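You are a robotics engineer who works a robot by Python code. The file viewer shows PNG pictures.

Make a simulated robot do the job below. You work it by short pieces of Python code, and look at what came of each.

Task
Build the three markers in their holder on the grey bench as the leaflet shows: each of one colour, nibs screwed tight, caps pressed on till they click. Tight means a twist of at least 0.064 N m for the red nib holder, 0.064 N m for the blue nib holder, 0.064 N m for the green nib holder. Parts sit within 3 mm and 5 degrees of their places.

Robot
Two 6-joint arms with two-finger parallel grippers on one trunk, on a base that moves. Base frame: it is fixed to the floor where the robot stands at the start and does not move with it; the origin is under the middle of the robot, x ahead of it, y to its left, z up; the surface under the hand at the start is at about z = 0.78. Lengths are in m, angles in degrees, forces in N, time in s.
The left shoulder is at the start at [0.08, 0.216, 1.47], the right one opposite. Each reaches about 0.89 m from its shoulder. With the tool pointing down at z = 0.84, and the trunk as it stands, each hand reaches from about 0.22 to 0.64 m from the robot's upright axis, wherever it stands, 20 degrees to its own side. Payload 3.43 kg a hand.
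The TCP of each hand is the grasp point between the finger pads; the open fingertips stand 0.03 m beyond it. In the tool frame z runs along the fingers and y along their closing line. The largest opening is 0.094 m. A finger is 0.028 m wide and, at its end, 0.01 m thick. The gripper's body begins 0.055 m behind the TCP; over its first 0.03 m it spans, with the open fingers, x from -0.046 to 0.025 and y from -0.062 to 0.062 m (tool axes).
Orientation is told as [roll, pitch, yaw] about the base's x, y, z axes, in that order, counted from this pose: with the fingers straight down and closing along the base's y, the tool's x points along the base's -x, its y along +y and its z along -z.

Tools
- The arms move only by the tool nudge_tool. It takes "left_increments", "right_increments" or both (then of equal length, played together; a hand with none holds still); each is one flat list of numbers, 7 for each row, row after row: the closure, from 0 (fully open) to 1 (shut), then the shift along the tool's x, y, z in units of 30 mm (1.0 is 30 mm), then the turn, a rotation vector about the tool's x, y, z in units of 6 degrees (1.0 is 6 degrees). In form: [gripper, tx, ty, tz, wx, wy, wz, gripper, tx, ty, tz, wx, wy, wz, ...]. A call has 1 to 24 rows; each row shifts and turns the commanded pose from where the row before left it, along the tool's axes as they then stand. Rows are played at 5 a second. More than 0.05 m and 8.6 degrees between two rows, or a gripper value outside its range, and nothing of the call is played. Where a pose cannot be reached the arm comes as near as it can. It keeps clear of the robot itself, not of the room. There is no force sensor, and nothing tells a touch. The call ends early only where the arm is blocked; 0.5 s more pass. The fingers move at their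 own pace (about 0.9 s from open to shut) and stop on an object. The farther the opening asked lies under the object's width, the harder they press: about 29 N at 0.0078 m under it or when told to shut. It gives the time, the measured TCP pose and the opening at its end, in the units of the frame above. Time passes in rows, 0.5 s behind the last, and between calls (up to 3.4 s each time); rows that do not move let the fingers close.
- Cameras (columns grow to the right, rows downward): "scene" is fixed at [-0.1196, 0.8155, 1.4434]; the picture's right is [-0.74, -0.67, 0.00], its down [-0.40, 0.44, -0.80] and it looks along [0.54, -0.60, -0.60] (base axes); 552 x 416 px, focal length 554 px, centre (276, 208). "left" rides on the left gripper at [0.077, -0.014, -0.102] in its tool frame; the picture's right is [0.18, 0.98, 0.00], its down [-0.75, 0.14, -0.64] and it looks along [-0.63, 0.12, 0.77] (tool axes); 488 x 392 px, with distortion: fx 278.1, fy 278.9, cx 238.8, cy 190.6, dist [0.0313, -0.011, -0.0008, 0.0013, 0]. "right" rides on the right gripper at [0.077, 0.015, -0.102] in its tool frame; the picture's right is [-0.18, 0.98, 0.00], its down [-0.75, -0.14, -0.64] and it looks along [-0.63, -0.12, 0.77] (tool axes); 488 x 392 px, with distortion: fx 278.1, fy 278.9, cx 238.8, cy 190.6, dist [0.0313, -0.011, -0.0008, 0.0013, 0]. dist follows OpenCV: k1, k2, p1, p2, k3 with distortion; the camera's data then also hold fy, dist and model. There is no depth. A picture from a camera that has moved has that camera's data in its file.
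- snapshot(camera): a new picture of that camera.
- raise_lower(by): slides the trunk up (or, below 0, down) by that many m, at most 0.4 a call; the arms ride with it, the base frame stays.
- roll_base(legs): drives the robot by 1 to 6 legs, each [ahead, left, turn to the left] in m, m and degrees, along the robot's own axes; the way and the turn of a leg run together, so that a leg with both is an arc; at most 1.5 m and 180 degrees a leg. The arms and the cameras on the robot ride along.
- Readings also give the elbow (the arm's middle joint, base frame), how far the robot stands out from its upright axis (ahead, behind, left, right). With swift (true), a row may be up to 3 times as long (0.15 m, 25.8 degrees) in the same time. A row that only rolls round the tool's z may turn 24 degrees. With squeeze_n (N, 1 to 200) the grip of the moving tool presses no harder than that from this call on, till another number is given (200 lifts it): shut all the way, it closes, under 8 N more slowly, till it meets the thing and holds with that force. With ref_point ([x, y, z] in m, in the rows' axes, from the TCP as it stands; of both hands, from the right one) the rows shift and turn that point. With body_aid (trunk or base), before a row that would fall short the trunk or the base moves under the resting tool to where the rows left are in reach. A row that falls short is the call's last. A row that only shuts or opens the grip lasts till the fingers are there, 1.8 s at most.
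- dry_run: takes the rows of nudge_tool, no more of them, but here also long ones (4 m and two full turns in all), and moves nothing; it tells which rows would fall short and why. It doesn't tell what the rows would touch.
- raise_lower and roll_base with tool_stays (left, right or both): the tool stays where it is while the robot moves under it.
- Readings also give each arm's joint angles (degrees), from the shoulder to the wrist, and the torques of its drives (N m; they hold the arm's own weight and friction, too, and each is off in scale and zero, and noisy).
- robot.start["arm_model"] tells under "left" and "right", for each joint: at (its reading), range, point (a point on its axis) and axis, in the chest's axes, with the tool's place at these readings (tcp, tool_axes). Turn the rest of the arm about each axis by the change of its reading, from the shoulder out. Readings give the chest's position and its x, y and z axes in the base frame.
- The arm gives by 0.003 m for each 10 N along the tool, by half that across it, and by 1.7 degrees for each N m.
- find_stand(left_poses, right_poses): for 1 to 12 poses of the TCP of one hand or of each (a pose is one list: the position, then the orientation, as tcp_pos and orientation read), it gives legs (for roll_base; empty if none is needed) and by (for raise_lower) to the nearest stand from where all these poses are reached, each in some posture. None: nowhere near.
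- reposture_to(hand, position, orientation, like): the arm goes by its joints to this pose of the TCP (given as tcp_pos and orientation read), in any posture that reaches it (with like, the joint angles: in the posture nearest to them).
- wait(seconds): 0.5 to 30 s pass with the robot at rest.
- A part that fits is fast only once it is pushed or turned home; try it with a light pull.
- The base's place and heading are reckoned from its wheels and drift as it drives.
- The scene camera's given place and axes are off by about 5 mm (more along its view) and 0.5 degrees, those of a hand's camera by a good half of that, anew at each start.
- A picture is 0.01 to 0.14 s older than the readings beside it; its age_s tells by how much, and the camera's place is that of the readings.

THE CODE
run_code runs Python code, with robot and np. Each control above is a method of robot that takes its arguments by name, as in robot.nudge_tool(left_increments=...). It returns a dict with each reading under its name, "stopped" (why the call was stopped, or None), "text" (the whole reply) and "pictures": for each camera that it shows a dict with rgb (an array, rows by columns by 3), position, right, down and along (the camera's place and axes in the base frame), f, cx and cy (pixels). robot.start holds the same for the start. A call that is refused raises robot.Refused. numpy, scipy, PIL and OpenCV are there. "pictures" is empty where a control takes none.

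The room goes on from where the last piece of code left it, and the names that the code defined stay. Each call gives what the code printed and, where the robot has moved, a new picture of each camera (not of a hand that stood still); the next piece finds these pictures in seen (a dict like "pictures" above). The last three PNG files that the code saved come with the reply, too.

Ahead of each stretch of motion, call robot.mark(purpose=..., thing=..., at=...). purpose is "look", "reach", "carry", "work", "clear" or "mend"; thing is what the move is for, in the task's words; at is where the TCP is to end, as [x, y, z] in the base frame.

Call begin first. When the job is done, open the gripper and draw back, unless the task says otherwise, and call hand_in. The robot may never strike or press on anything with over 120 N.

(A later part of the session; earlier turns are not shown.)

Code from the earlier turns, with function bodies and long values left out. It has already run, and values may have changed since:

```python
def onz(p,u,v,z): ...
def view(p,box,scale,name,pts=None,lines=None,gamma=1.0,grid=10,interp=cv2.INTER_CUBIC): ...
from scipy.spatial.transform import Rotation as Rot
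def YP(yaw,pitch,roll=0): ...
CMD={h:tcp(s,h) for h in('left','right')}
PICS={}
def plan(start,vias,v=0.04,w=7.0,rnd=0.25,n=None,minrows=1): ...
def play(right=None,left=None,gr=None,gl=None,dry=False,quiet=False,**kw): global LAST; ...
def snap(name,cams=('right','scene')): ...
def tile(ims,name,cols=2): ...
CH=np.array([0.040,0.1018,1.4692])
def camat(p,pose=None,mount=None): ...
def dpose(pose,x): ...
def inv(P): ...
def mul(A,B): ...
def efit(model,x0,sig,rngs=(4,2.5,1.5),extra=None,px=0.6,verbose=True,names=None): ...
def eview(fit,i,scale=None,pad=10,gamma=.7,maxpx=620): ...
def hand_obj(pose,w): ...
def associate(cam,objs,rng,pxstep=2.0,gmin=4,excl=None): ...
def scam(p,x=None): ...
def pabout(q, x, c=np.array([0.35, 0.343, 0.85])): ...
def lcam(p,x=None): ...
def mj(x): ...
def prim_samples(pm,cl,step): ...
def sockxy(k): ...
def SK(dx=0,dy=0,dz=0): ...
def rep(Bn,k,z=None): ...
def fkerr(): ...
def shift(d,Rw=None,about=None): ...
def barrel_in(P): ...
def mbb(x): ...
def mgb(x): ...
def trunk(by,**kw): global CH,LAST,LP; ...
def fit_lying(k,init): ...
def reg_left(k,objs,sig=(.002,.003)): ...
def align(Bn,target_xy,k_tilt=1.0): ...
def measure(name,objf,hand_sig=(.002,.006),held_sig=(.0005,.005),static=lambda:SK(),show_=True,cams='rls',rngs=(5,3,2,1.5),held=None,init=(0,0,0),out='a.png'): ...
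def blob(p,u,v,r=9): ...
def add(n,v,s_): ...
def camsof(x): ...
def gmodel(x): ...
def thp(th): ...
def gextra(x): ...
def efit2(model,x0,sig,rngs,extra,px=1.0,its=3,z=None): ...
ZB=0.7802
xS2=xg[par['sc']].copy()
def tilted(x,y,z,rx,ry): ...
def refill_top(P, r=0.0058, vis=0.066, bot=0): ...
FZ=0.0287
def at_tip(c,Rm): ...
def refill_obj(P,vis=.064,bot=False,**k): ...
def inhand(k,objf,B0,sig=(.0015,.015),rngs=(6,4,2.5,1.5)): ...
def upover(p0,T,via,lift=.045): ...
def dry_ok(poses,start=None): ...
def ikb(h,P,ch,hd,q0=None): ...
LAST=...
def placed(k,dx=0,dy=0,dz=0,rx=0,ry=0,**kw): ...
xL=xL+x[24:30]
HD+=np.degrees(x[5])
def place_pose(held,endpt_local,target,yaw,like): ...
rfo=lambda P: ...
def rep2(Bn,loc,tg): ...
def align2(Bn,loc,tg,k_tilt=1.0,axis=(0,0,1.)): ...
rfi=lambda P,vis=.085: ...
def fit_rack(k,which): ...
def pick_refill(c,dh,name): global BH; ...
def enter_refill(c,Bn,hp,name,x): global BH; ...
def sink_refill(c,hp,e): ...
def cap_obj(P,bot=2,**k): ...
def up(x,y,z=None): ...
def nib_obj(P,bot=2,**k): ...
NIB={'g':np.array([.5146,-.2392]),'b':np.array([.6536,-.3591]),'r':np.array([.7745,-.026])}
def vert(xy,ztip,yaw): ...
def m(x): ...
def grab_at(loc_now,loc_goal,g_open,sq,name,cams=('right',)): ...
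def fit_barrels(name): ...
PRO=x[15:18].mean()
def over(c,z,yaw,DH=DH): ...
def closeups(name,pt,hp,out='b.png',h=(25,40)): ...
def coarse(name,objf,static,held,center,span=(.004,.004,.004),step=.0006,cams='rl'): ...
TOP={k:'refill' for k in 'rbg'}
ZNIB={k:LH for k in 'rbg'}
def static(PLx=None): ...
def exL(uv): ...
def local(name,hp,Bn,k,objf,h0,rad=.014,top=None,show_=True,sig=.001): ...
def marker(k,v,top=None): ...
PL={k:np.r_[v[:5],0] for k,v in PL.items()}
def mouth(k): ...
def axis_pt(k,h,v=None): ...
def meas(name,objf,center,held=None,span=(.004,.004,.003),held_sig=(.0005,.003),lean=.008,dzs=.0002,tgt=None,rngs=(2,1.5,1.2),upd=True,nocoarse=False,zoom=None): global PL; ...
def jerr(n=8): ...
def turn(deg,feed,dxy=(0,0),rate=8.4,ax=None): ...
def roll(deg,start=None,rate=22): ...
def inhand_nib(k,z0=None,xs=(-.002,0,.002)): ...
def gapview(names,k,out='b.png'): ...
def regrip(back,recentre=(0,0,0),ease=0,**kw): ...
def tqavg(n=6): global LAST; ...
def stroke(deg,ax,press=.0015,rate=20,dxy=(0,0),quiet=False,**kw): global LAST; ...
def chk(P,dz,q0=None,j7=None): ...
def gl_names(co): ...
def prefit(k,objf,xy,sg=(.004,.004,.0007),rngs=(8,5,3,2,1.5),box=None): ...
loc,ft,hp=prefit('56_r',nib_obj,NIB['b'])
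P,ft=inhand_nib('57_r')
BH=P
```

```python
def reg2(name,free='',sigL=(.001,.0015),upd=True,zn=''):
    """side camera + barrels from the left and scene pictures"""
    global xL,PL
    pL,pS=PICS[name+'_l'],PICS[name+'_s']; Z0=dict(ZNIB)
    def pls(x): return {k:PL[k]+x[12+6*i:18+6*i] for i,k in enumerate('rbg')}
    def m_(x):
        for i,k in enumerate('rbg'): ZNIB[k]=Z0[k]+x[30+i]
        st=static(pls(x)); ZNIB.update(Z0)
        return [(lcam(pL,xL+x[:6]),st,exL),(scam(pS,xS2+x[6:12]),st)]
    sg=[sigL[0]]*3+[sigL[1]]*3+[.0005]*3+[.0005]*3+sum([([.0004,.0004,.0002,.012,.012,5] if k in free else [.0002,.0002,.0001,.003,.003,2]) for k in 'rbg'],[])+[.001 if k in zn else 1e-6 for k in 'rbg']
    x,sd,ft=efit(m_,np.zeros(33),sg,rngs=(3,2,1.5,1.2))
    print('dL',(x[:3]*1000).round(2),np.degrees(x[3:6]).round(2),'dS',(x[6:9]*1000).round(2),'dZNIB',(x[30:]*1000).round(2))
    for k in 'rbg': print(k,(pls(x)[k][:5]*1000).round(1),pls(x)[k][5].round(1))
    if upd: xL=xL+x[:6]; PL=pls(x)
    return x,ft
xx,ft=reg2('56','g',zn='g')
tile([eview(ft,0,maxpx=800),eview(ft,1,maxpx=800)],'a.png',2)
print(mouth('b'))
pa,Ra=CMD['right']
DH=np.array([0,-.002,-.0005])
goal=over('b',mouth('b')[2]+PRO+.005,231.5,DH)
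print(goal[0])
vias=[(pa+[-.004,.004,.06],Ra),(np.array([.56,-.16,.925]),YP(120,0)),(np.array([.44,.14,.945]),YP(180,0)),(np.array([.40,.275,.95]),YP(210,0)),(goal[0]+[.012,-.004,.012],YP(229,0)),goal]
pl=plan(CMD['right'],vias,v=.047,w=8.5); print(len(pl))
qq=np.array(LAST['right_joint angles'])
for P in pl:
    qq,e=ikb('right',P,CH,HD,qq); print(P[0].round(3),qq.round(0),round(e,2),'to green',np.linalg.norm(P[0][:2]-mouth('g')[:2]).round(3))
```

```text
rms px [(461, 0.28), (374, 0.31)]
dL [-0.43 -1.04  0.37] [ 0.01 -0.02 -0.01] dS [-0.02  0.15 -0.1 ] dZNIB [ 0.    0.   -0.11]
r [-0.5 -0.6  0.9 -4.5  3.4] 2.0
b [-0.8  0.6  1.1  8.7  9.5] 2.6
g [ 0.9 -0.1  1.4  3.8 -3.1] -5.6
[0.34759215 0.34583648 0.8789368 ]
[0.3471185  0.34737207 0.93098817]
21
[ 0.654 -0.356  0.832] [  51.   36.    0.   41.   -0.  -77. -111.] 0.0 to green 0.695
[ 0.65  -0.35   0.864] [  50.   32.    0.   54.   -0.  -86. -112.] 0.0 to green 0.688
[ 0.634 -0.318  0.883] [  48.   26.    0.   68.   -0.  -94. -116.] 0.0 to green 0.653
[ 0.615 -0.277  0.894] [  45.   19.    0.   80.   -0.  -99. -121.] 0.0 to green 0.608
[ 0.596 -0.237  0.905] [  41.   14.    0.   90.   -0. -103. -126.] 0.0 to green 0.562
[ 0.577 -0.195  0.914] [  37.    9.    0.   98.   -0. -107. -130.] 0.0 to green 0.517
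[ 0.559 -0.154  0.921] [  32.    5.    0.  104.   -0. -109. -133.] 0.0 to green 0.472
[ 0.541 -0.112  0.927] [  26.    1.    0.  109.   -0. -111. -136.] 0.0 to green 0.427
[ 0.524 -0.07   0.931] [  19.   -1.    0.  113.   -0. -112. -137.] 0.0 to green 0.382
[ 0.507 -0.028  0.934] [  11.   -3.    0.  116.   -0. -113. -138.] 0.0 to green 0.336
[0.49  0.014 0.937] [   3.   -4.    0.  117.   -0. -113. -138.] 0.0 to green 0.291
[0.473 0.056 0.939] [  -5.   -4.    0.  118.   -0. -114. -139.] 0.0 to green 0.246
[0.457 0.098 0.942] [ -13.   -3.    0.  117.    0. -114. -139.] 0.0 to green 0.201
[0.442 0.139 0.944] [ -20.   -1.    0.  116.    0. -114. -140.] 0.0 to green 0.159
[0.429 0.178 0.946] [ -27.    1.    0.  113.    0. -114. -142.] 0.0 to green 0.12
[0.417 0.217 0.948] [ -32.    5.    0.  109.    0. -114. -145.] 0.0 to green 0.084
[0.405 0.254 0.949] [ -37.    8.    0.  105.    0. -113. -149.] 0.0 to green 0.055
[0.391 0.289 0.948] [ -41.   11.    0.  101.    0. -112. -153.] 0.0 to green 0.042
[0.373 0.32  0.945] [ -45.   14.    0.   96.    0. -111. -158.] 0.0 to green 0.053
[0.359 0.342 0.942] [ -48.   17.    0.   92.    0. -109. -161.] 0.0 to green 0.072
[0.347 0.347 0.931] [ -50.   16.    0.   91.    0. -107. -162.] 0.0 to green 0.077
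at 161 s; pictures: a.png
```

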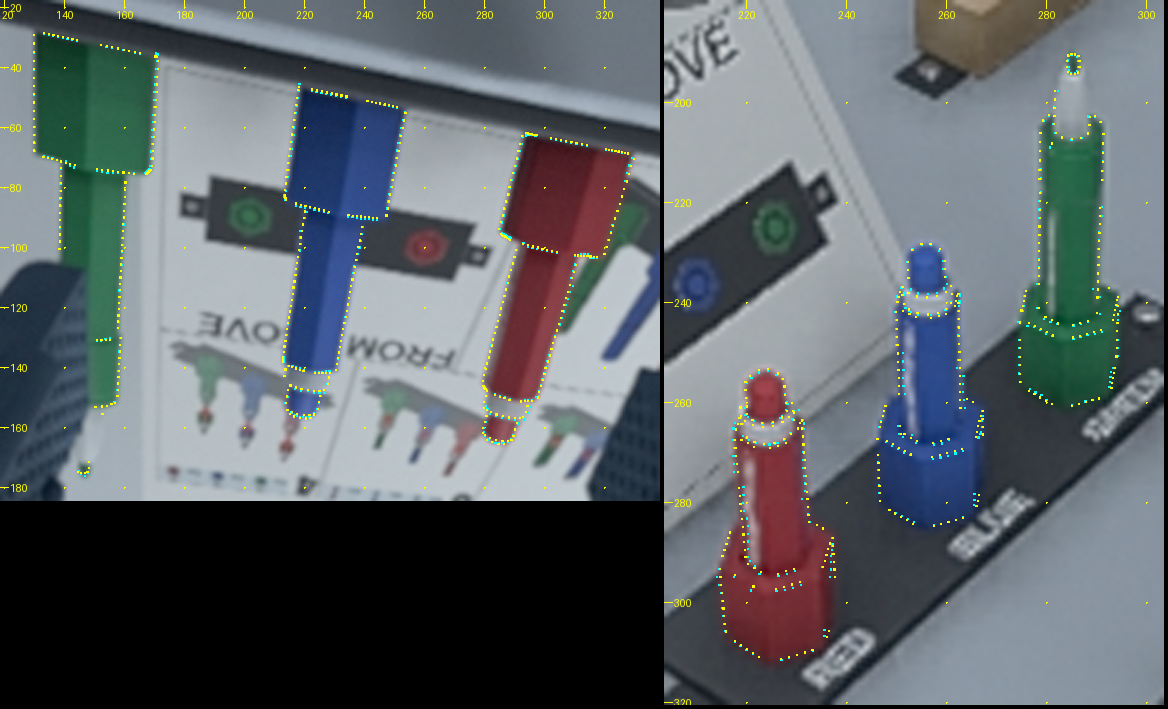

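```python
vias=[(pa+[-.004,.004,.06],Ra),(np.array([.565,-.16,.915]),YP(120,0)),(np.array([.465,.14,.935]),YP(180,0)),(np.array([.408,.285,.95]),YP(212,0)),(goal[0]+[.012,-.001,.011],YP(229,0)),goal]
pl=plan(CMD['right'],vias,v=.047,w=8.5,n=23)
print(min(np.linalg.norm(P[0][:2]-mouth('g')[:2]) for P in pl))
r=play(right=pl,gr=1.0,dry=True)
assert 'every row' in r['text']
robot.mark(purpose='carry',thing='blue nib holder',at=[float(v) for v in goal[0]])
r=play(right=pl,gr=1.0)
snap('58',('right','left','scene'))
hp,Bn,xx=meas('58',nib_obj,DH,tgt='b')
e=rep2(Bn,[0,0,0],mouth('b')+[0,0,PRO])
```

```text
0.05157747386613958
DRY 23 every row is in reach
right t 166.4 pos [0.344  0.3429 0.9313] ori [0.1, -0.1, -128.4] w 0.0203 err mm [-3.1 -4.5  0.3] deg [-0.14 -0.02  0.1 ]
   q [-50.0, 15.8, 0.0, 91.3, -0.1, -107.2, -162.0] tq [0.91, 10.41, 0.54, 5.41, 0.0, 0.12, -0.08] chest [0.0401, 0.0993, 1.4155] stopped None
rms [(647, 0.31), (823, 0.26), (357, 0.33)] hand d [-0.75 -2.9  -1.28] [-0.16  0.21 -0.18] held d [-0.62  0.05  0.36] [-0.03 -0.02 -0.  ] xr 0.34
barrel b [-0.7  0.7  1.2  9.   8.7] 2.8
end [0.3464 0.3443 0.8946] off mm [-1.24 -1.55  3.85] tilt deg [0.36 0.39]
at 166 s; pictures: scene, right, a.png
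```

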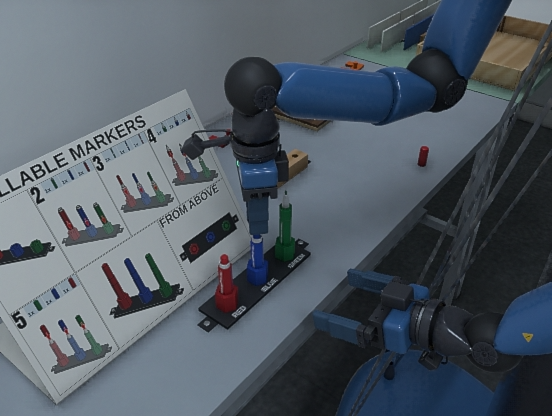

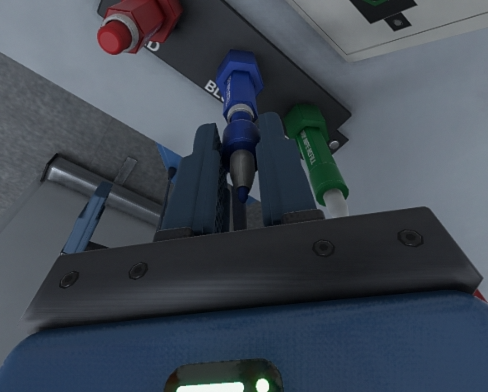

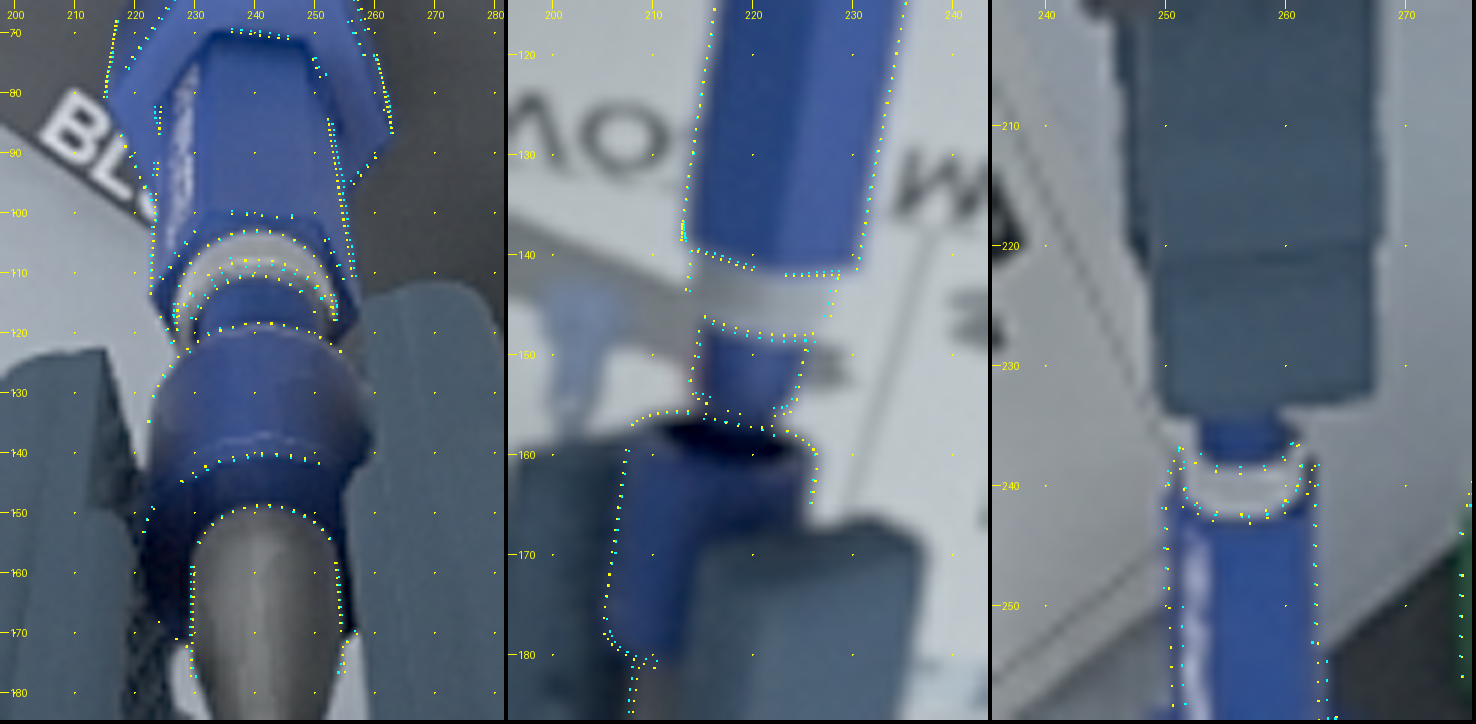

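```python
BH=(BH[0]+xx[6:9]*[.5,1,1],BH[1])
f=align2(Bn,[0,0,0],mouth('b'),k_tilt=.5)
dzt=mouth('b')[2]+.0015-e[2]; print(dzt)
pl=[f(-.0005,.0003,.0003),f(-.0015,.0003,.0003),f(-.005,.0003,.0003),f(-.009,.0003,.0003),f(-.0125,.0003,.0003),f(dzt,.0003,.0003)]
robot.mark(purpose='carry',thing='blue nib holder',at=[float(v) for v in pl[-1][0]])
r=play(right=pl,gr=1.0)
snap('59',('right','left','scene'))
hp,Bn,xx=meas('59',nib_obj,xx[:3],tgt='b')
e=rep2(Bn,[0,0,0],mouth('b'))
```

```text
-0.014143752027974577
right t 168.0 pos [0.3468 0.3457 0.9166] ori [0.0, 0.4, -128.5] w 0.0203 err mm [-1.7 -3.4 -0.3] deg [ 0.12 -0.07  0.  ]
   q [-49.7, 15.8, 0.0, 88.8, 0.0, -104.2, -162.4] tq [0.59, 11.13, 0.75, 5.47, 0.0, 0.09, -0.05] chest [0.0402, 0.0995, 1.4155] stopped None
rms [(585, 0.3), (792, 0.26), (314, 0.33)] hand d [ 0.98 -0.96 -1.86] [ 0.01  0.28 -0.03] held d [-0.89 -0.02 -0.14] [-0.03 -0.04 -0.  ] xr 0.99
barrel b [-0.7  0.6  1.   7.8  4.9] 2.3
end [0.3492 0.3478 0.88  ] off mm [2.02 1.84 1.19] tilt deg [0.26 0.04]
at 168 s; pictures: scene, right, a.png
```

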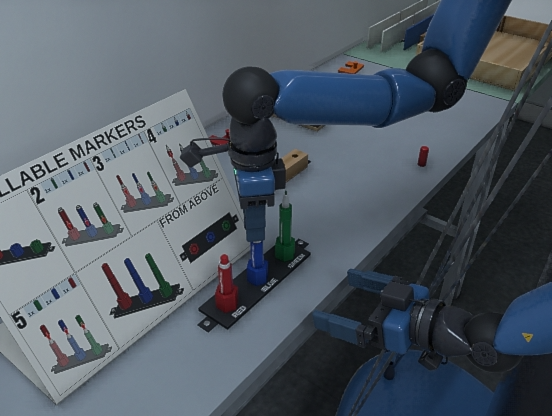

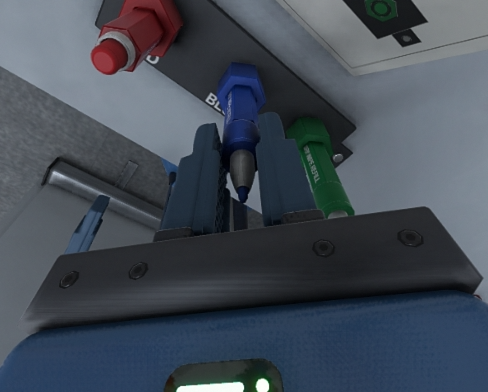

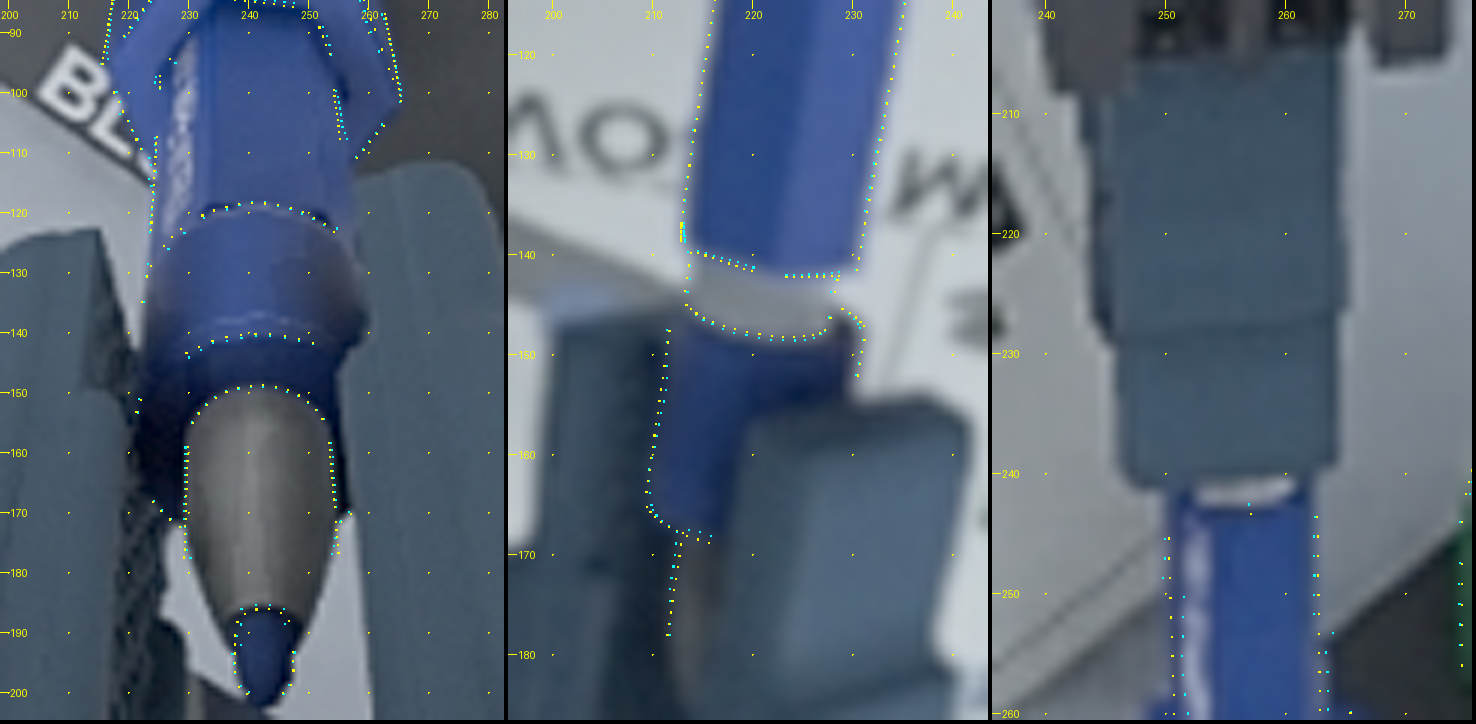

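```python
a1=shift([-.0013,-.0011,0]); a2=shift([-.0013,-.0011,-.0018]); a3=shift([-.0013,-.0011,-.0035])
robot.mark(purpose='work',thing='blue nib holder',at=[float(v) for v in a3[0]])
r=play(right=[a1,a2,a3],gr=1.0)
snap('60',('right','left','scene'))
hp,Bn,xx=meas('60',nib_obj,xx[:3]+[0,0,.001],tgt='b')
e=rep2(Bn,[0,0,0],mouth('b')); print('socket',sockxy('b'))
```

```text
right t 168.8 pos [0.3453 0.3459 0.916 ] ori [0.0, 0.4, -128.5] w 0.0203 err mm [-1.9 -2.1  2.6] deg [ 0.12 -0.07  0.  ]
   q [-49.8, 15.6, 0.0, 88.8, 0.0, -104.0, -162.2] tq [0.54, 10.18, 0.62, 4.49, 0.01, 0.1, -0.04] chest [0.04, 0.0992, 1.4156] stopped None
rms [(583, 0.31), (787, 0.26), (312, 0.31)] hand d [ 0.91 -0.07  0.25] [ 0.04  0.23 -0.01] held d [-0.8   0.01 -0.51] [-0.02 -0.02 -0.  ] xr 1.09
barrel b [-0.7  0.7  0.9 -1.8  5.5] 2.6
end [0.348  0.3476 0.879 ] off mm [0.68 0.78 0.26] tilt deg [ 0.21 -0.01]
socket [0.34750057 0.34599443]
at 169 s; pictures: scene, a.png
```

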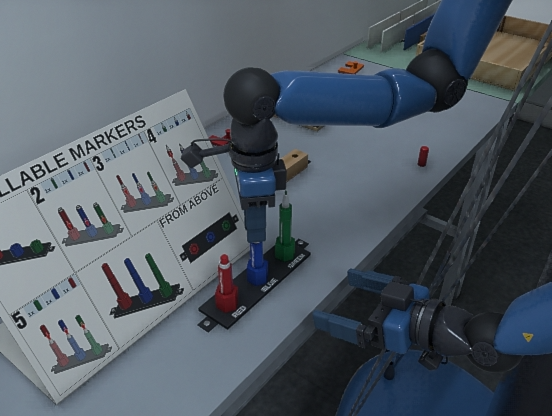

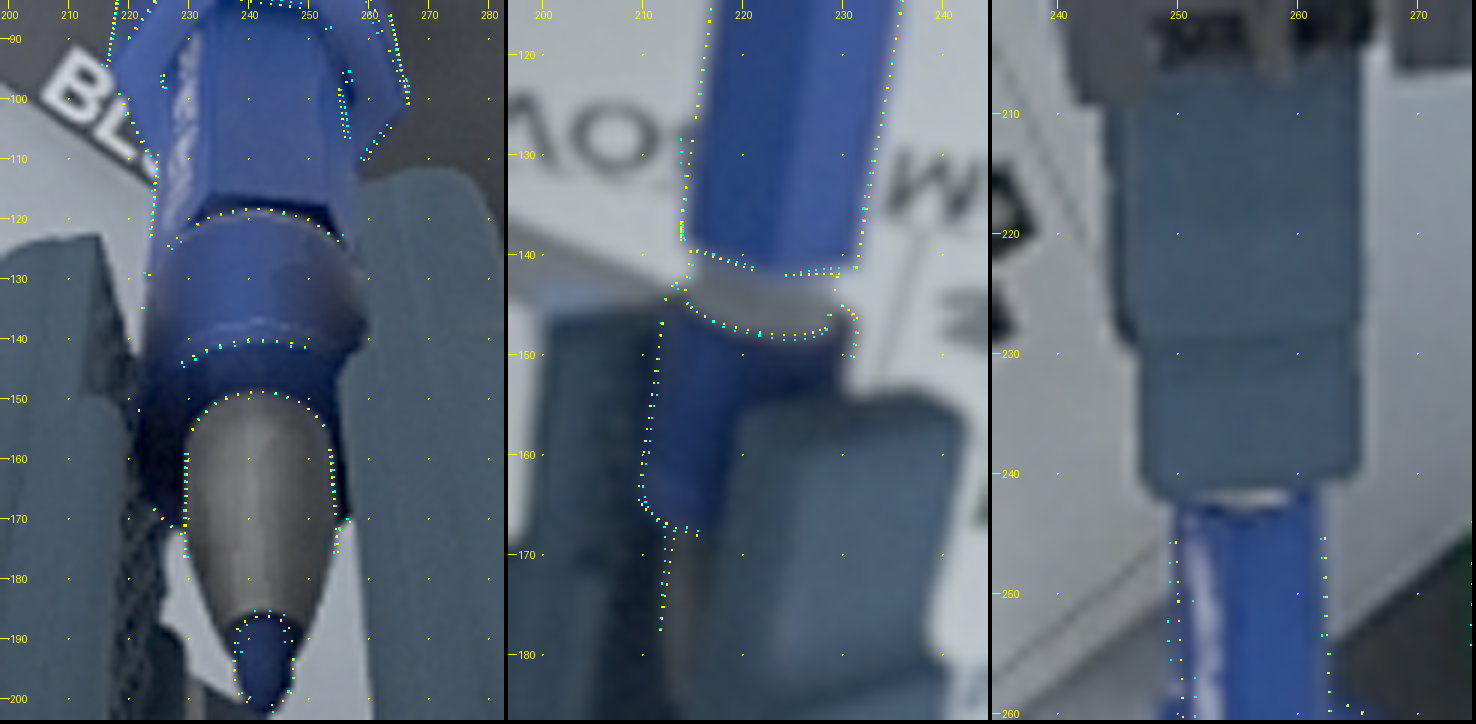

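```python
AX=np.array([.0002,0,.035])
robot.mark(purpose='work',thing='blue nib holder',at=[float(v) for v in CMD['right'][0]+[0,0,-.005]])
r=stroke(328,AX,press=.0012,dxy=(-.0003,-.0008))
snap('61',('right','left','scene'))
P,ft=inhand_nib('61_r')
gapview([58,60,61],'b')
```

```text
right t 173.0 pos [0.3444 0.3424 0.9127] ori [0.1, 0.4, -96.6] w 0.0203 err mm [-2.6 -4.8  0.5] deg [ 0.19  0.04 -0.1 ]
   q [-49.7, 15.1, 0.0, 89.0, -0.1, -103.8, 165.9] tq [0.63, 11.45, 0.74, 5.69, -0.12, 0.23, 0.01] chest [0.0401, 0.0997, 1.4155] stopped None
in hand [ 0.46 -0.02 34.87] 79
at 173 s; pictures: scene, right, b.png
```

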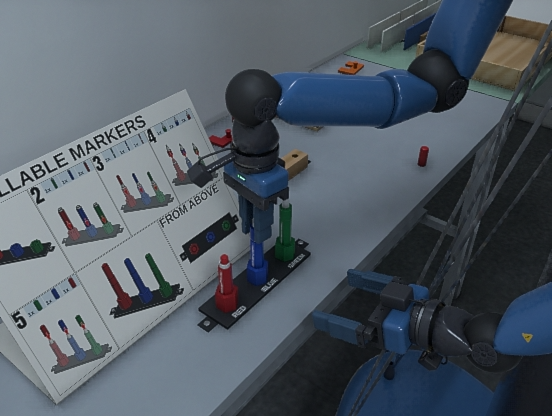

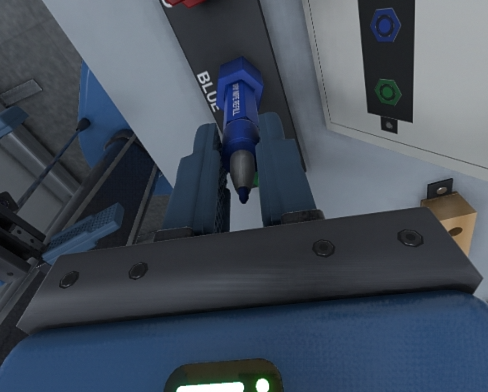

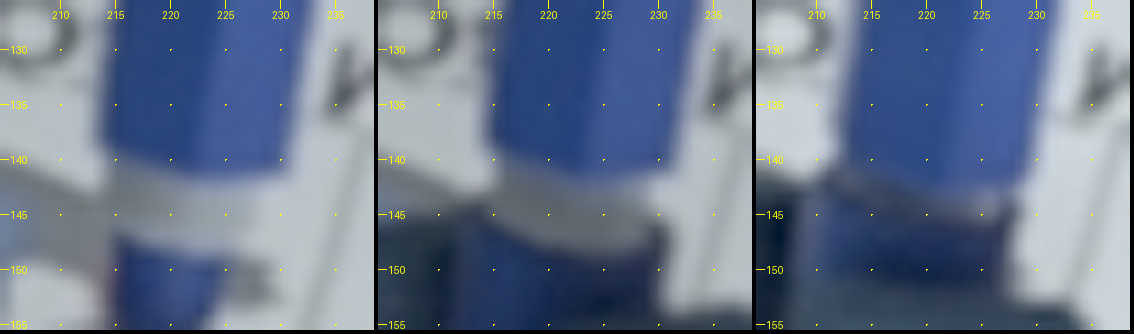

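```python
robot.mark(purpose='work',thing='blue nib holder',at=[float(v) for v in CMD['right'][0]+[0,0,-.003]])
r=regrip(328,recentre=(0,.0005,-.001))
snap('62',('right','left'))
P,ft=inhand_nib('62_r'); AX=np.array([P[0][0]-.0003,0,.035])
if abs(AX[0])<.002:
    r=stroke(328,AX,press=.0018)
    snap('63',('right','left','scene'))
    P,ft=inhand_nib('63_r')
    gapview([60,61,62,63],'b')
```

```text
right t 178.7 pos [0.3455 0.3444 0.9103] ori [-0.2, 0.2, -128.4] w 0.0203 err mm [-1.5 -3.3 -0.9] deg [0.08 0.21 0.1 ]
   q [-49.7, 15.4, 0.0, 88.3, 0.2, -103.6, -162.4] tq [0.48, 10.74, 0.58, 5.24, -0.02, 0.06, -0.01] chest [0.0402, 0.0995, 1.4155] stopped None
in hand [-0.09 -0.07 35.45] 70
right t 182.9 pos [0.3454 0.3433 0.911 ] ori [-0.3, 0.1, -96.9] w 0.0203 err mm [-1.4 -4.4  1.6] deg [-0.06  0.47 -0.4 ]
   q [-49.6, 15.6, 0.0, 87.8, 0.3, -103.5, 165.9] tq [0.71, 11.51, 0.75, 5.37, -0.19, 0.47, -0.01] chest [0.0399, 0.0994, 1.4155] stopped None
in hand [ 0.08  0.05 35.06] 82
at 183 s; pictures: scene, b.png
```

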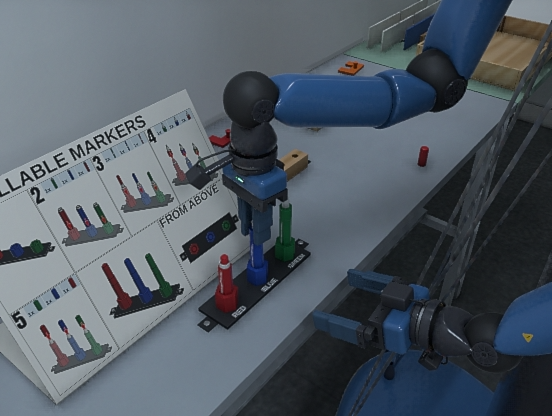

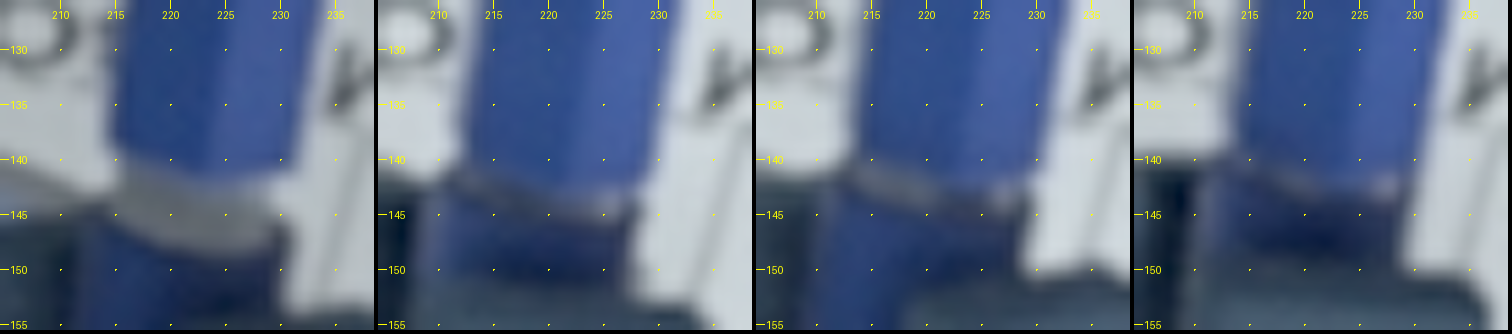

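```python
r=regrip(328)
snap('64',('right','left'))
P,ft=inhand_nib('64_r'); AX=np.array([P[0][0]-.0003,0,.035])
if abs(AX[0])<.002:
    r=stroke(328,AX,press=.0018)
    snap('65',('right','left','scene'))
    P,ft=inhand_nib('65_r')
    gapview([62,63,64,65],'b')
```

```text
right t 188.6 pos [0.345  0.3437 0.9111] ori [0.1, 0.1, -128.4] w 0.0203 err mm [-1.8 -4.   1.7] deg [-0.18  0.04  0.1 ]
   q [-49.8, 15.5, 0.0, 88.0, -0.1, -103.4, -162.3] tq [0.33, 10.75, 0.58, 5.09, 0.02, 0.04, -0.03] chest [0.0402, 0.0995, 1.4155] stopped None
in hand [-0.31  0.12 35.24] 74
right t 192.9 pos [0.3455 0.345  0.909 ] ori [0.2, 0.1, -96.8] w 0.0203 err mm [-1.  -2.9  1.4] deg [-0.12 -0.03 -0.3 ]
   q [-49.9, 15.4, 0.0, 88.0, 0.0, -103.2, 166.1] tq [0.31, 11.37, 0.72, 5.44, 0.01, 0.02, -0.05] chest [0.0404, 0.0997, 1.4155] stopped None
in hand [-0.38  0.04 35.13] 77
at 193 s; pictures: scene, b.png
```

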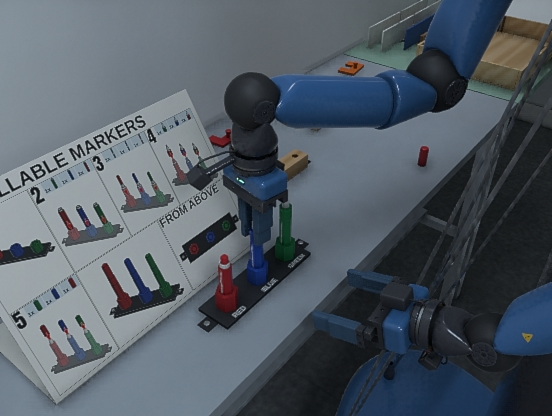

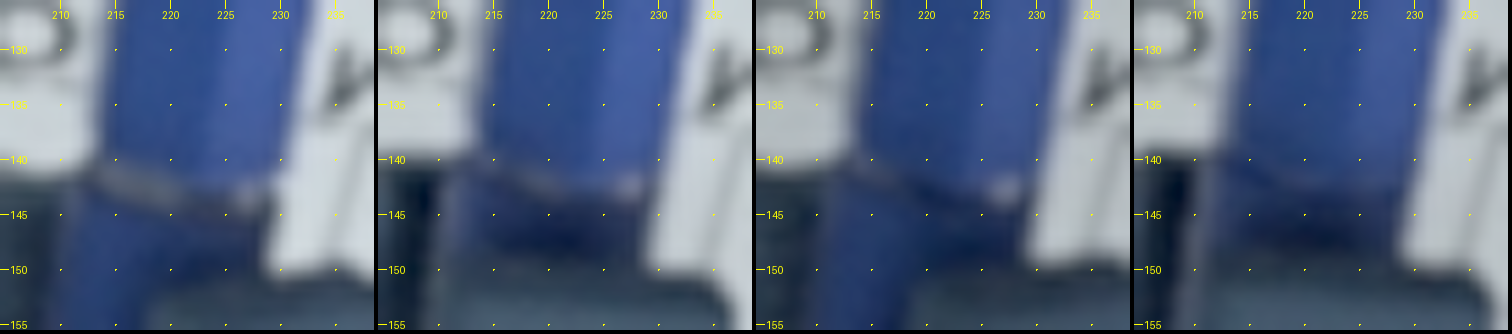

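```python
r=regrip(260,squeeze_n=15)
snap('66',('right','left'))
P,ft=inhand_nib('66_r'); AX=np.array([P[0][0]-.0003,0,.035])
if abs(AX[0])<.002:
    r=stroke(195,AX,press=.0012)
    snap('67',('right','left','scene'))
    P,ft=inhand_nib('67_r')
    gapview([64,65,66,67],'b')
    T_=tqavg(3)
```

```text
right t 198.0 pos [0.346  0.3447 0.9089] ori [-0.4, -0.1, 163.4] w 0.0207 err mm [-0.5 -3.2  1.3] deg [ 0.22  0.16 -0.1 ]
   q [-49.8, 15.2, 0.0, 88.2, 0.0, -103.0, -94.1] tq [0.5, 11.12, 0.58, 5.28, -0.01, 0.02, -0.02] chest [0.0403, 0.0996, 1.4155] stopped None
in hand [-0.33  0.11 35.19] 75
right t 201.1 pos [0.3436 0.3455 0.9074] ori [0.1, 0.1, -31.3] w 0.0205 err mm [-1.8 -2.9  1. ] deg [-0.06  0.21  0.2 ]
   q [-50.0, 15.3, 0.0, 87.8, 0.0, -102.8, 101.0] tq [-0.04, 10.6, 0.62, 5.64, 0.09, 0.27, 0.14] chest [0.0401, 0.0995, 1.4155] stopped None
in hand [-1.74 -0.07 34.51] 67
[0.07 0.12 0.11] mean [ 0.503 10.5    0.647  5.307 -0.007  0.107  0.1  ] t 202.6 [-50.1, 15.3, 0.0, 87.8, 0.0, -102.8, 100.9]
at 203 s; pictures: scene, right, b.png
```

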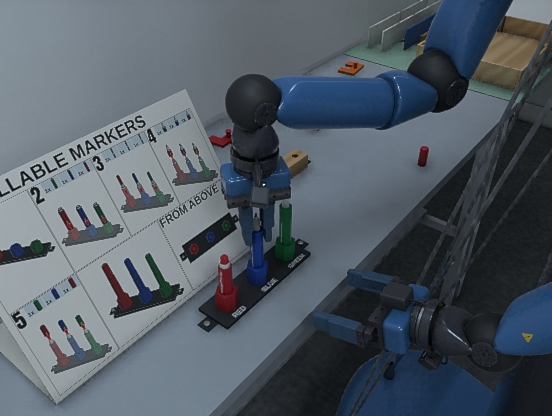

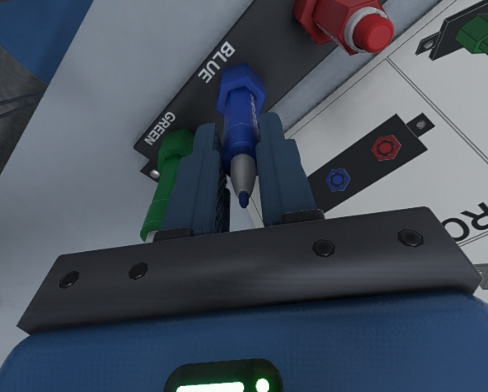

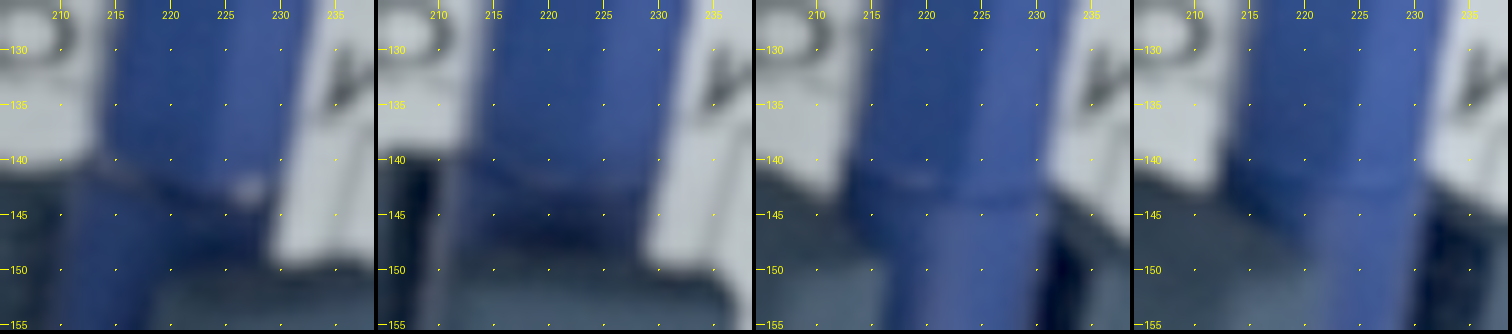

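```python
TOP['b']='nib'
tile([view(PICS['56_s'],(190,50,350,160),7,None,gamma=.8),view(PICS['55_r'],(0,100,160,260),5,None,gamma=.6)],'a.png',2)
tile([view(PICS['2_r'],(200,100,488,260),5,None,gamma=.7)],'b.png',1)
```

```text
at 203 s; pictures: a.png, b.png
```

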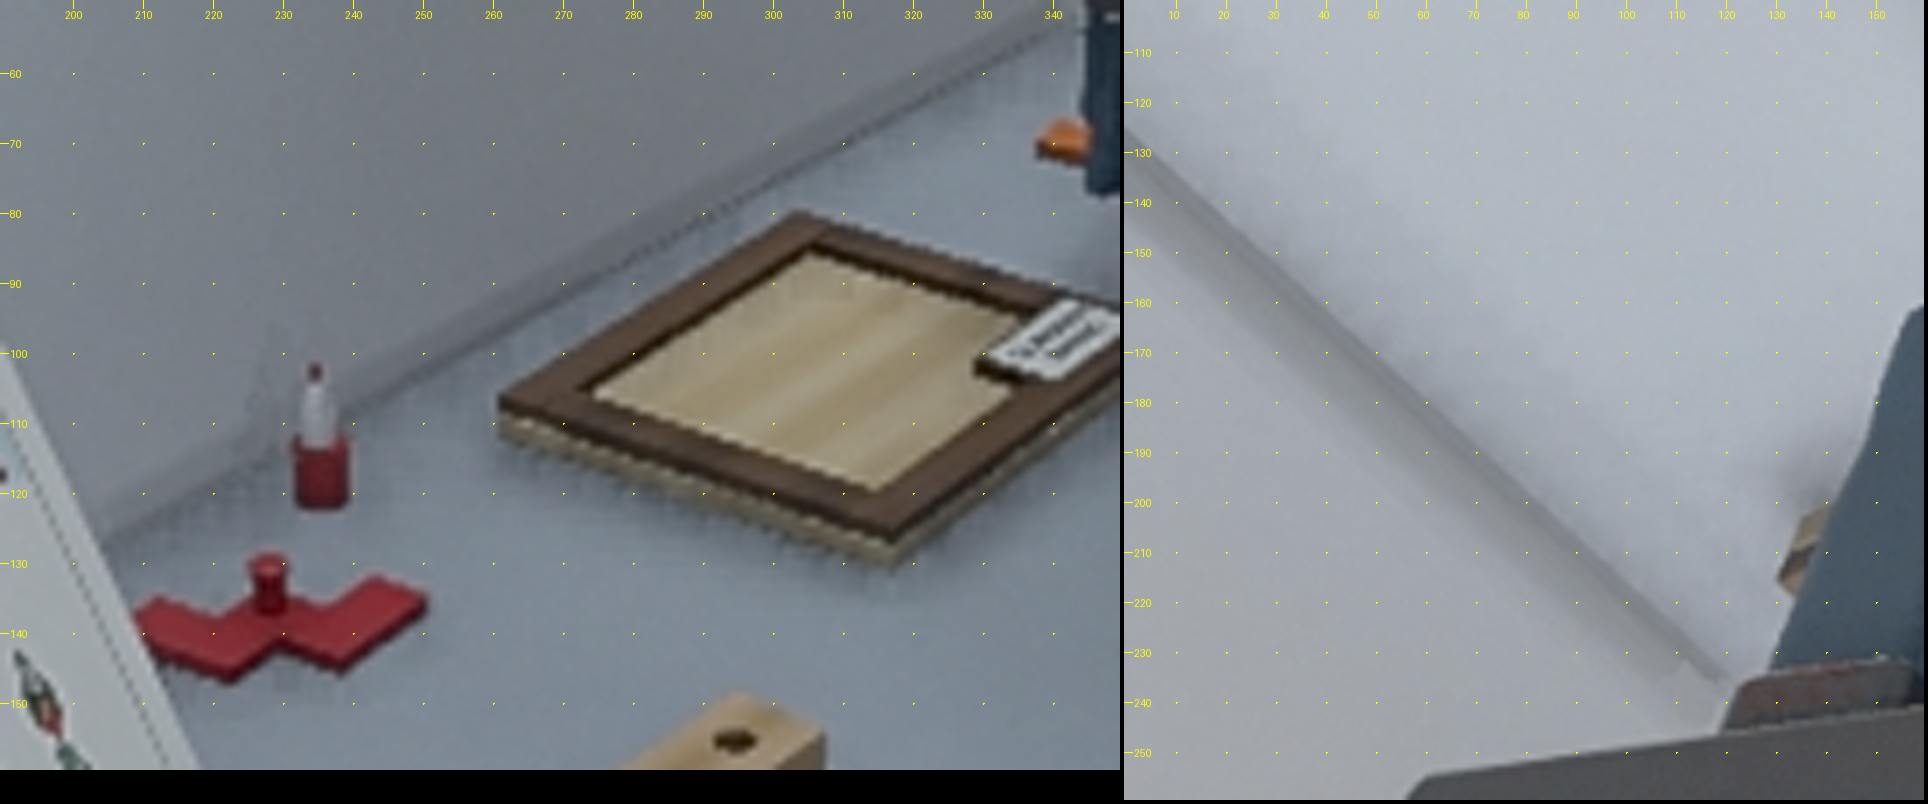

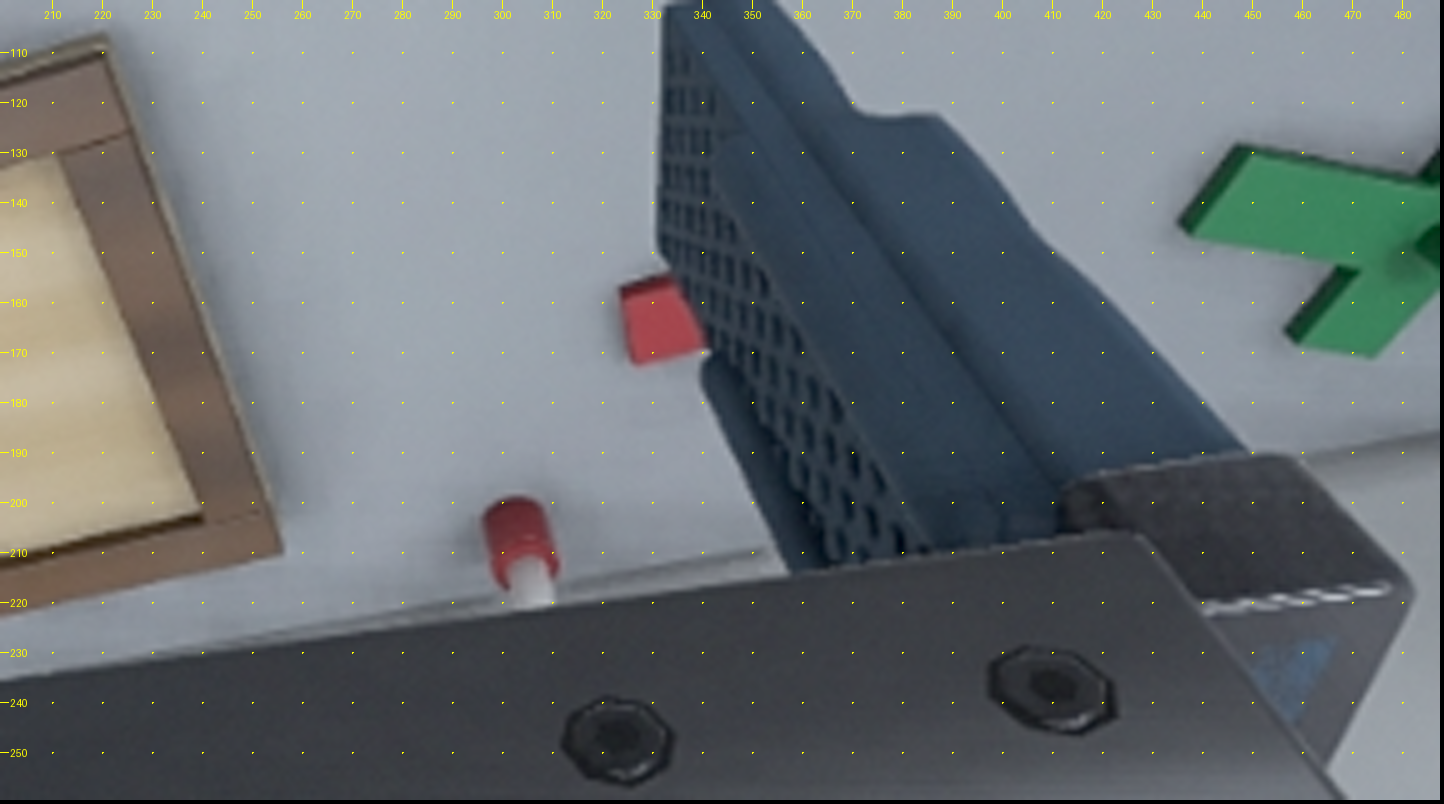

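```python
cs=scam(PICS['56_s'],xS2)
for uv in ((205,127),(250,103),(290,81.5),(340,55)): print('scene edge',onz(cs,*uv,ZB).round(4))
for uv in ((205,120.5),(250,97),(290,76),(335,52.5)): print('scene upper',onz(cs,*uv,ZB).round(4))
print('rnib',onz(cs,235.5,120.3,ZB).round(4),'mag',[onz(cs,*uv,ZB+.006).round(3) for uv in((250.5,135),(243,132),(212,135),(238,143))])
cr=camat(PICS['55_r'],PICS['55_r']['cmd'])
for uv in ((0,125),(60,179),(120,233)): print('r edge',onz(cr,*uv,ZB).round(4))
for uv in ((0,131),(60,186),(110,231),(0,146),(100,231)): print('r 2',onz(cr,*uv,ZB).round(4))
cr=camat(PICS['2_r'],PICS['2_r']['cmd'])
for uv in ((250,226),(350,209),(480,187)): print('r2 edge',onz(cr,*uv,ZB).round(4))
print(onz(cr,302.5,203,ZB))
for yaw,pit in ((0,0),(0,-6),(0,-8),(0,-10),(0,-12),(0,-15)):
    Rm=YP(yaw,pit); P=(np.r_[NIB['r'],ZB+.006]-Rm@[0,0,FZ],Rm); print(yaw,pit,P[0].round(3),[chk(P,dz,j7=0) for dz in (0,-.02)], 'box x',(P[0]+Rm@[-.046,0,-.055])[0].round(3))
```

```text
scene edge [0.8088 0.047  0.7802]
scene edge [ 0.8173 -0.1203  0.7802]
scene edge [ 0.8267 -0.2928  0.7802]
scene edge [ 0.8387 -0.5451  0.7802]
scene upper [0.8335 0.0245 0.7802]
scene upper [ 0.842  -0.1458  0.7802]
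scene upper [ 0.8512 -0.3212  0.7802]
scene upper [ 0.8626 -0.5509  0.7802]
rnib [ 0.7778 -0.0275  0.7802] mag [array([0.691, 0.007, 0.786]), array([0.715, 0.009, 0.786]), array([0.759, 0.069, 0.786]), array([0.687, 0.054, 0.786])]
r edge [ 0.8321 -0.3985  0.7802]
r edge [ 0.8281 -0.3411  0.7802]
r edge [ 0.8225 -0.2614  0.7802]
r 2 [ 0.8365 -0.3947  0.7802]
r 2 [ 0.834  -0.3348  0.7802]
r 2 [ 0.8303 -0.2678  0.7802]
r 2 [ 0.8481 -0.3847  0.7802]
r 2 [ 0.84   -0.2716  0.7802]
r2 edge [ 0.8131 -0.1197  0.7802]
r2 edge [0.8036 0.0493 0.7802]
r2 edge [0.7927 0.24   0.7802]
[ 0.77518993 -0.02715374  0.7802    ]
0 0 [ 0.774 -0.026  0.815] [(array([ 14.8,  49.7,   0. ,  12.5,  -0. , -58.6,   4.7]), np.float64(19.79)), (array([ 14.8,  51.3,   0. ,  12.5,  -0. , -61.7,   4.7]), np.float64(11.24))] box x 0.82
0 -6 [ 0.772 -0.026  0.815] [(array([ 14.6,  48.9,   0. ,  12.5,  -0.6, -54.5,   5.3]), np.float64(5.05)), (array([ 14.6,  44. ,   0. ,  26.3,  -0.6, -64.3,   5.2]), np.float64(0.0))] box x 0.811
0 -8 [ 0.771 -0.026  0.815] [(array([ 14.5,  48.6,   0. ,  12.5,  -0.9, -53.1,   5.5]), np.float64(0.29)), (array([ 14.5,  40.3,   0. ,  33.2,  -0.8, -65.6,   5.3]), np.float64(0.0))] box x 0.808
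0 -10 [ 0.77  -0.026  0.814] [(array([ 14.4,  41.4,   0. ,  26.9,  -1. , -58.4,   5.6]), np.float64(0.0)), (array([ 14.4,  37.6,   0. ,  38.1,  -1. , -65.7,   5.4]), np.float64(0.0))] box x 0.805
0 -12 [ 0.769 -0.026  0.814] [(array([ 14.3,  38. ,   0. ,  33. ,  -1.3, -59.1,   5.7]), np.float64(0.0)), (array([ 14.3,  35.2,   0. ,  42.1,  -1.2, -65.4,   5.6]), np.float64(0.0))] box x 0.802
0 -15 [ 0.767 -0.026  0.814] [(array([ 14.2,  34.3,   0. ,  39.4,  -1.6, -58.7,   5.9]), np.float64(0.0)), (array([ 14.2,  32.1,   0. ,  47. ,  -1.5, -64.2,   5.8]), np.float64(0.0))] box x 0.797
at 203 s; pictures: none, as the robot has not moved
```

```python
NIB['r']=np.array([.7755,-.0268])
Rr_=YP(3,-14)
pre=(np.r_[NIB['r'],ZB+.0065]-Rr_@[0,0,FZ+.036],Rr_)
pa,Ra=CMD['right']
vias=[(pa+[0,0,.06],Ra),(np.array([.43,.2,.965]),YP(-20,-5)),(np.array([.62,.05,.92]),YP(-3,-12)),(pre[0]+[-.02,.004,.03],Rr_),pre]
pl=plan(CMD['right'],vias,v=.04,w=7); print(len(pl),pre[0])
qq=np.array(LAST['right_joint angles'])
for P in pl:
    qq,e=ikb('right',P,CH,HD,qq); print(P[0].round(3),qq.round(0),round(e,2),'to green',np.linalg.norm(P[0][:2]-mouth('g')[:2]).round(3))
r=play(right=pl,gr=.55,dry=True)
```

```text
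19 [ 0.7598691  -0.02761918  0.84947813]
[0.345 0.348 0.921] [ -50.   16.    0.   90.   -0. -105.  101.] 0.0 to green 0.078
[0.346 0.347 0.949] [ -50.   17.    0.   94.   -0. -110.  101.] 0.0 to green 0.076
[0.357 0.329 0.966] [ -48.   15.    0.   99.   -1. -114.   97.] 0.0 to green 0.058
[0.375 0.296 0.966] [ -44.   12.    0.  103.   -2. -115.   91.] 0.06 to green 0.034
[0.394 0.263 0.965] [ -40.    9.    0.  107.   -3. -115.   83.] 2.26 to green 0.043
[0.415 0.232 0.964] [ -36.    6.    0.  110.   -4. -115.   76.] 1.55 to green 0.074
[0.438 0.203 0.961] [ -31.    5.    0.  112.   -5. -114.   68.] 0.0 to green 0.11
[0.464 0.176 0.956] [ -26.    4.    0.  112.   -6. -113.   60.] 0.0 to green 0.146
[0.492 0.151 0.95 ] [ -20.    3.    0.  111.   -6. -110.   52.] 0.0 to green 0.184
[0.521 0.128 0.943] [ -15.    4.    0.  109.   -6. -107.   44.] 0.0 to green 0.221
[0.551 0.105 0.936] [ -10.    5.    0.  106.   -6. -104.   37.] 0.0 to green 0.258
[0.58  0.082 0.929] [  -5.    7.    0.  103.   -5. -100.   30.] 0.0 to green 0.296
[0.61  0.06  0.921] [ -0.   9.   0.  99.  -5. -97.  23.] 0.0 to green 0.333
[0.64  0.039 0.912] [  4.  12.   0.  93.  -4. -93.  17.] 0.0 to green 0.37
[0.671 0.019 0.903] [  7.  15.   0.  87.  -3. -89.  12.] 0.0 to green 0.406
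[ 0.702 -0.001  0.892] [ 11.  19.   0.  79.  -2. -85.   8.] 0.0 to green 0.443
[ 0.733 -0.019  0.881] [ 13.  24.   0.  69.  -1. -79.   4.] 0.0 to green 0.479
[ 0.752 -0.026  0.862] [ 14.  28.   0.  60.  -1. -73.   2.] 0.0 to green 0.498
[ 0.76  -0.028  0.849] [ 15.  30.   0.  54.  -0. -70.   2.] 0.0 to green 0.505
DRY 19 every row is in reach
at 203 s; pictures: scene
```

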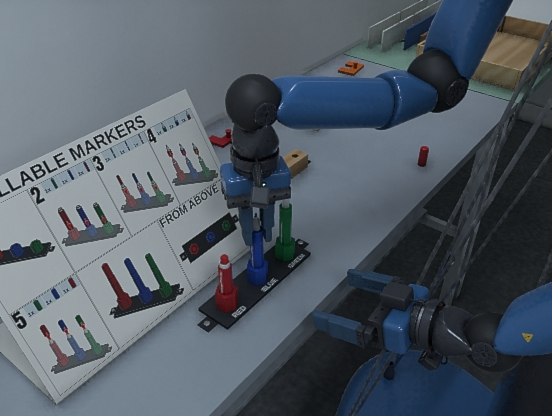

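```python
def lean(Rm,head,deg):
    h=np.radians(head); return Rot.from_rotvec(np.radians(deg)*np.array([np.sin(h),-np.cos(h),0])).as_matrix()@Rm
print(lean(YP(0,0),0,14)[:,2],Rr_[:,2])
vias=[(pa+[0,0,.062],lean(Ra,60,2)),(np.array([.43,.2,.966]),lean(YP(-20,0),35,8)),(np.array([.62,.05,.92]),YP(-3,-12)),(pre[0]+[-.02,.004,.03],Rr_),pre]
pl=plan(CMD['right'],vias,v=.04,w=7)
qq=np.array(LAST['right_joint angles']); mx=0
for P in pl:
    qq,e=ikb('right',P,CH,HD,qq); mx=max(mx,-qq[5])
print(mx,len(pl))
r=play(right=pl,gr=.55,dry=True); assert 'every row' in r['text']
robot.mark(purpose='clear',thing='blue nib holder',at=[float(v) for v in CMD['right'][0]])
r=play(right=[CMD['right']],gr=.55)
robot.mark(purpose='reach',thing='red nib holder',at=[float(v) for v in pre[0]])
r=play(right=pl,gr=.55)
snap('68',('right','left','scene'))
loc,ft,hp=prefit('68_r',nib_obj,NIB['r'])
tile([eview(ft,0)],'a.png',1)
```

```text
[ 0.2419219   0.         -0.97029573] [ 0.24159035  0.01266121 -0.97029573]
112.29945693581172 19
DRY 19 every row is in reach
right t 203.4 pos [0.3436 0.3455 0.9071] ori [0.1, 0.1, -31.7] w 0.0423 err mm [-1.8 -2.9  0.7] deg [-0.06  0.21 -0.2 ]
   q [-50.1, 15.3, 0.0, 87.7, 0.0, -102.8, 101.3] tq [0.41, 10.56, 0.66, 5.47, 0.01, 0.06, 0.01] chest [0.0403, 0.0996, 1.4155] stopped None
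right t 207.7 pos [ 0.7587 -0.0336  0.849 ] ori [-0.1, -13.9, 2.9] w 0.0423 err mm [-1.2 -6.  -0.5] deg [-0.1   0.09 -0.12]
   q [15.1, 29.8, 0.0, 53.5, -0.5, -69.3, 1.6] tq [-0.15, 13.46, 0.56, 5.77, -0.08, 0.24, 0.03] chest [0.0404, 0.0996, 1.4155] stopped None
rms px [(133, 0.3)]
x=-0.0029±0.0004; y=-0.0051±0.0001; z=0.0000±0.0004; rx=-0.0005±0.0018; ry=0.0006±0.0019; rz=-0.0000±0.0020
loc mm [-1.58  4.95 71.79]
at 208 s; pictures: scene, right, a.png
```

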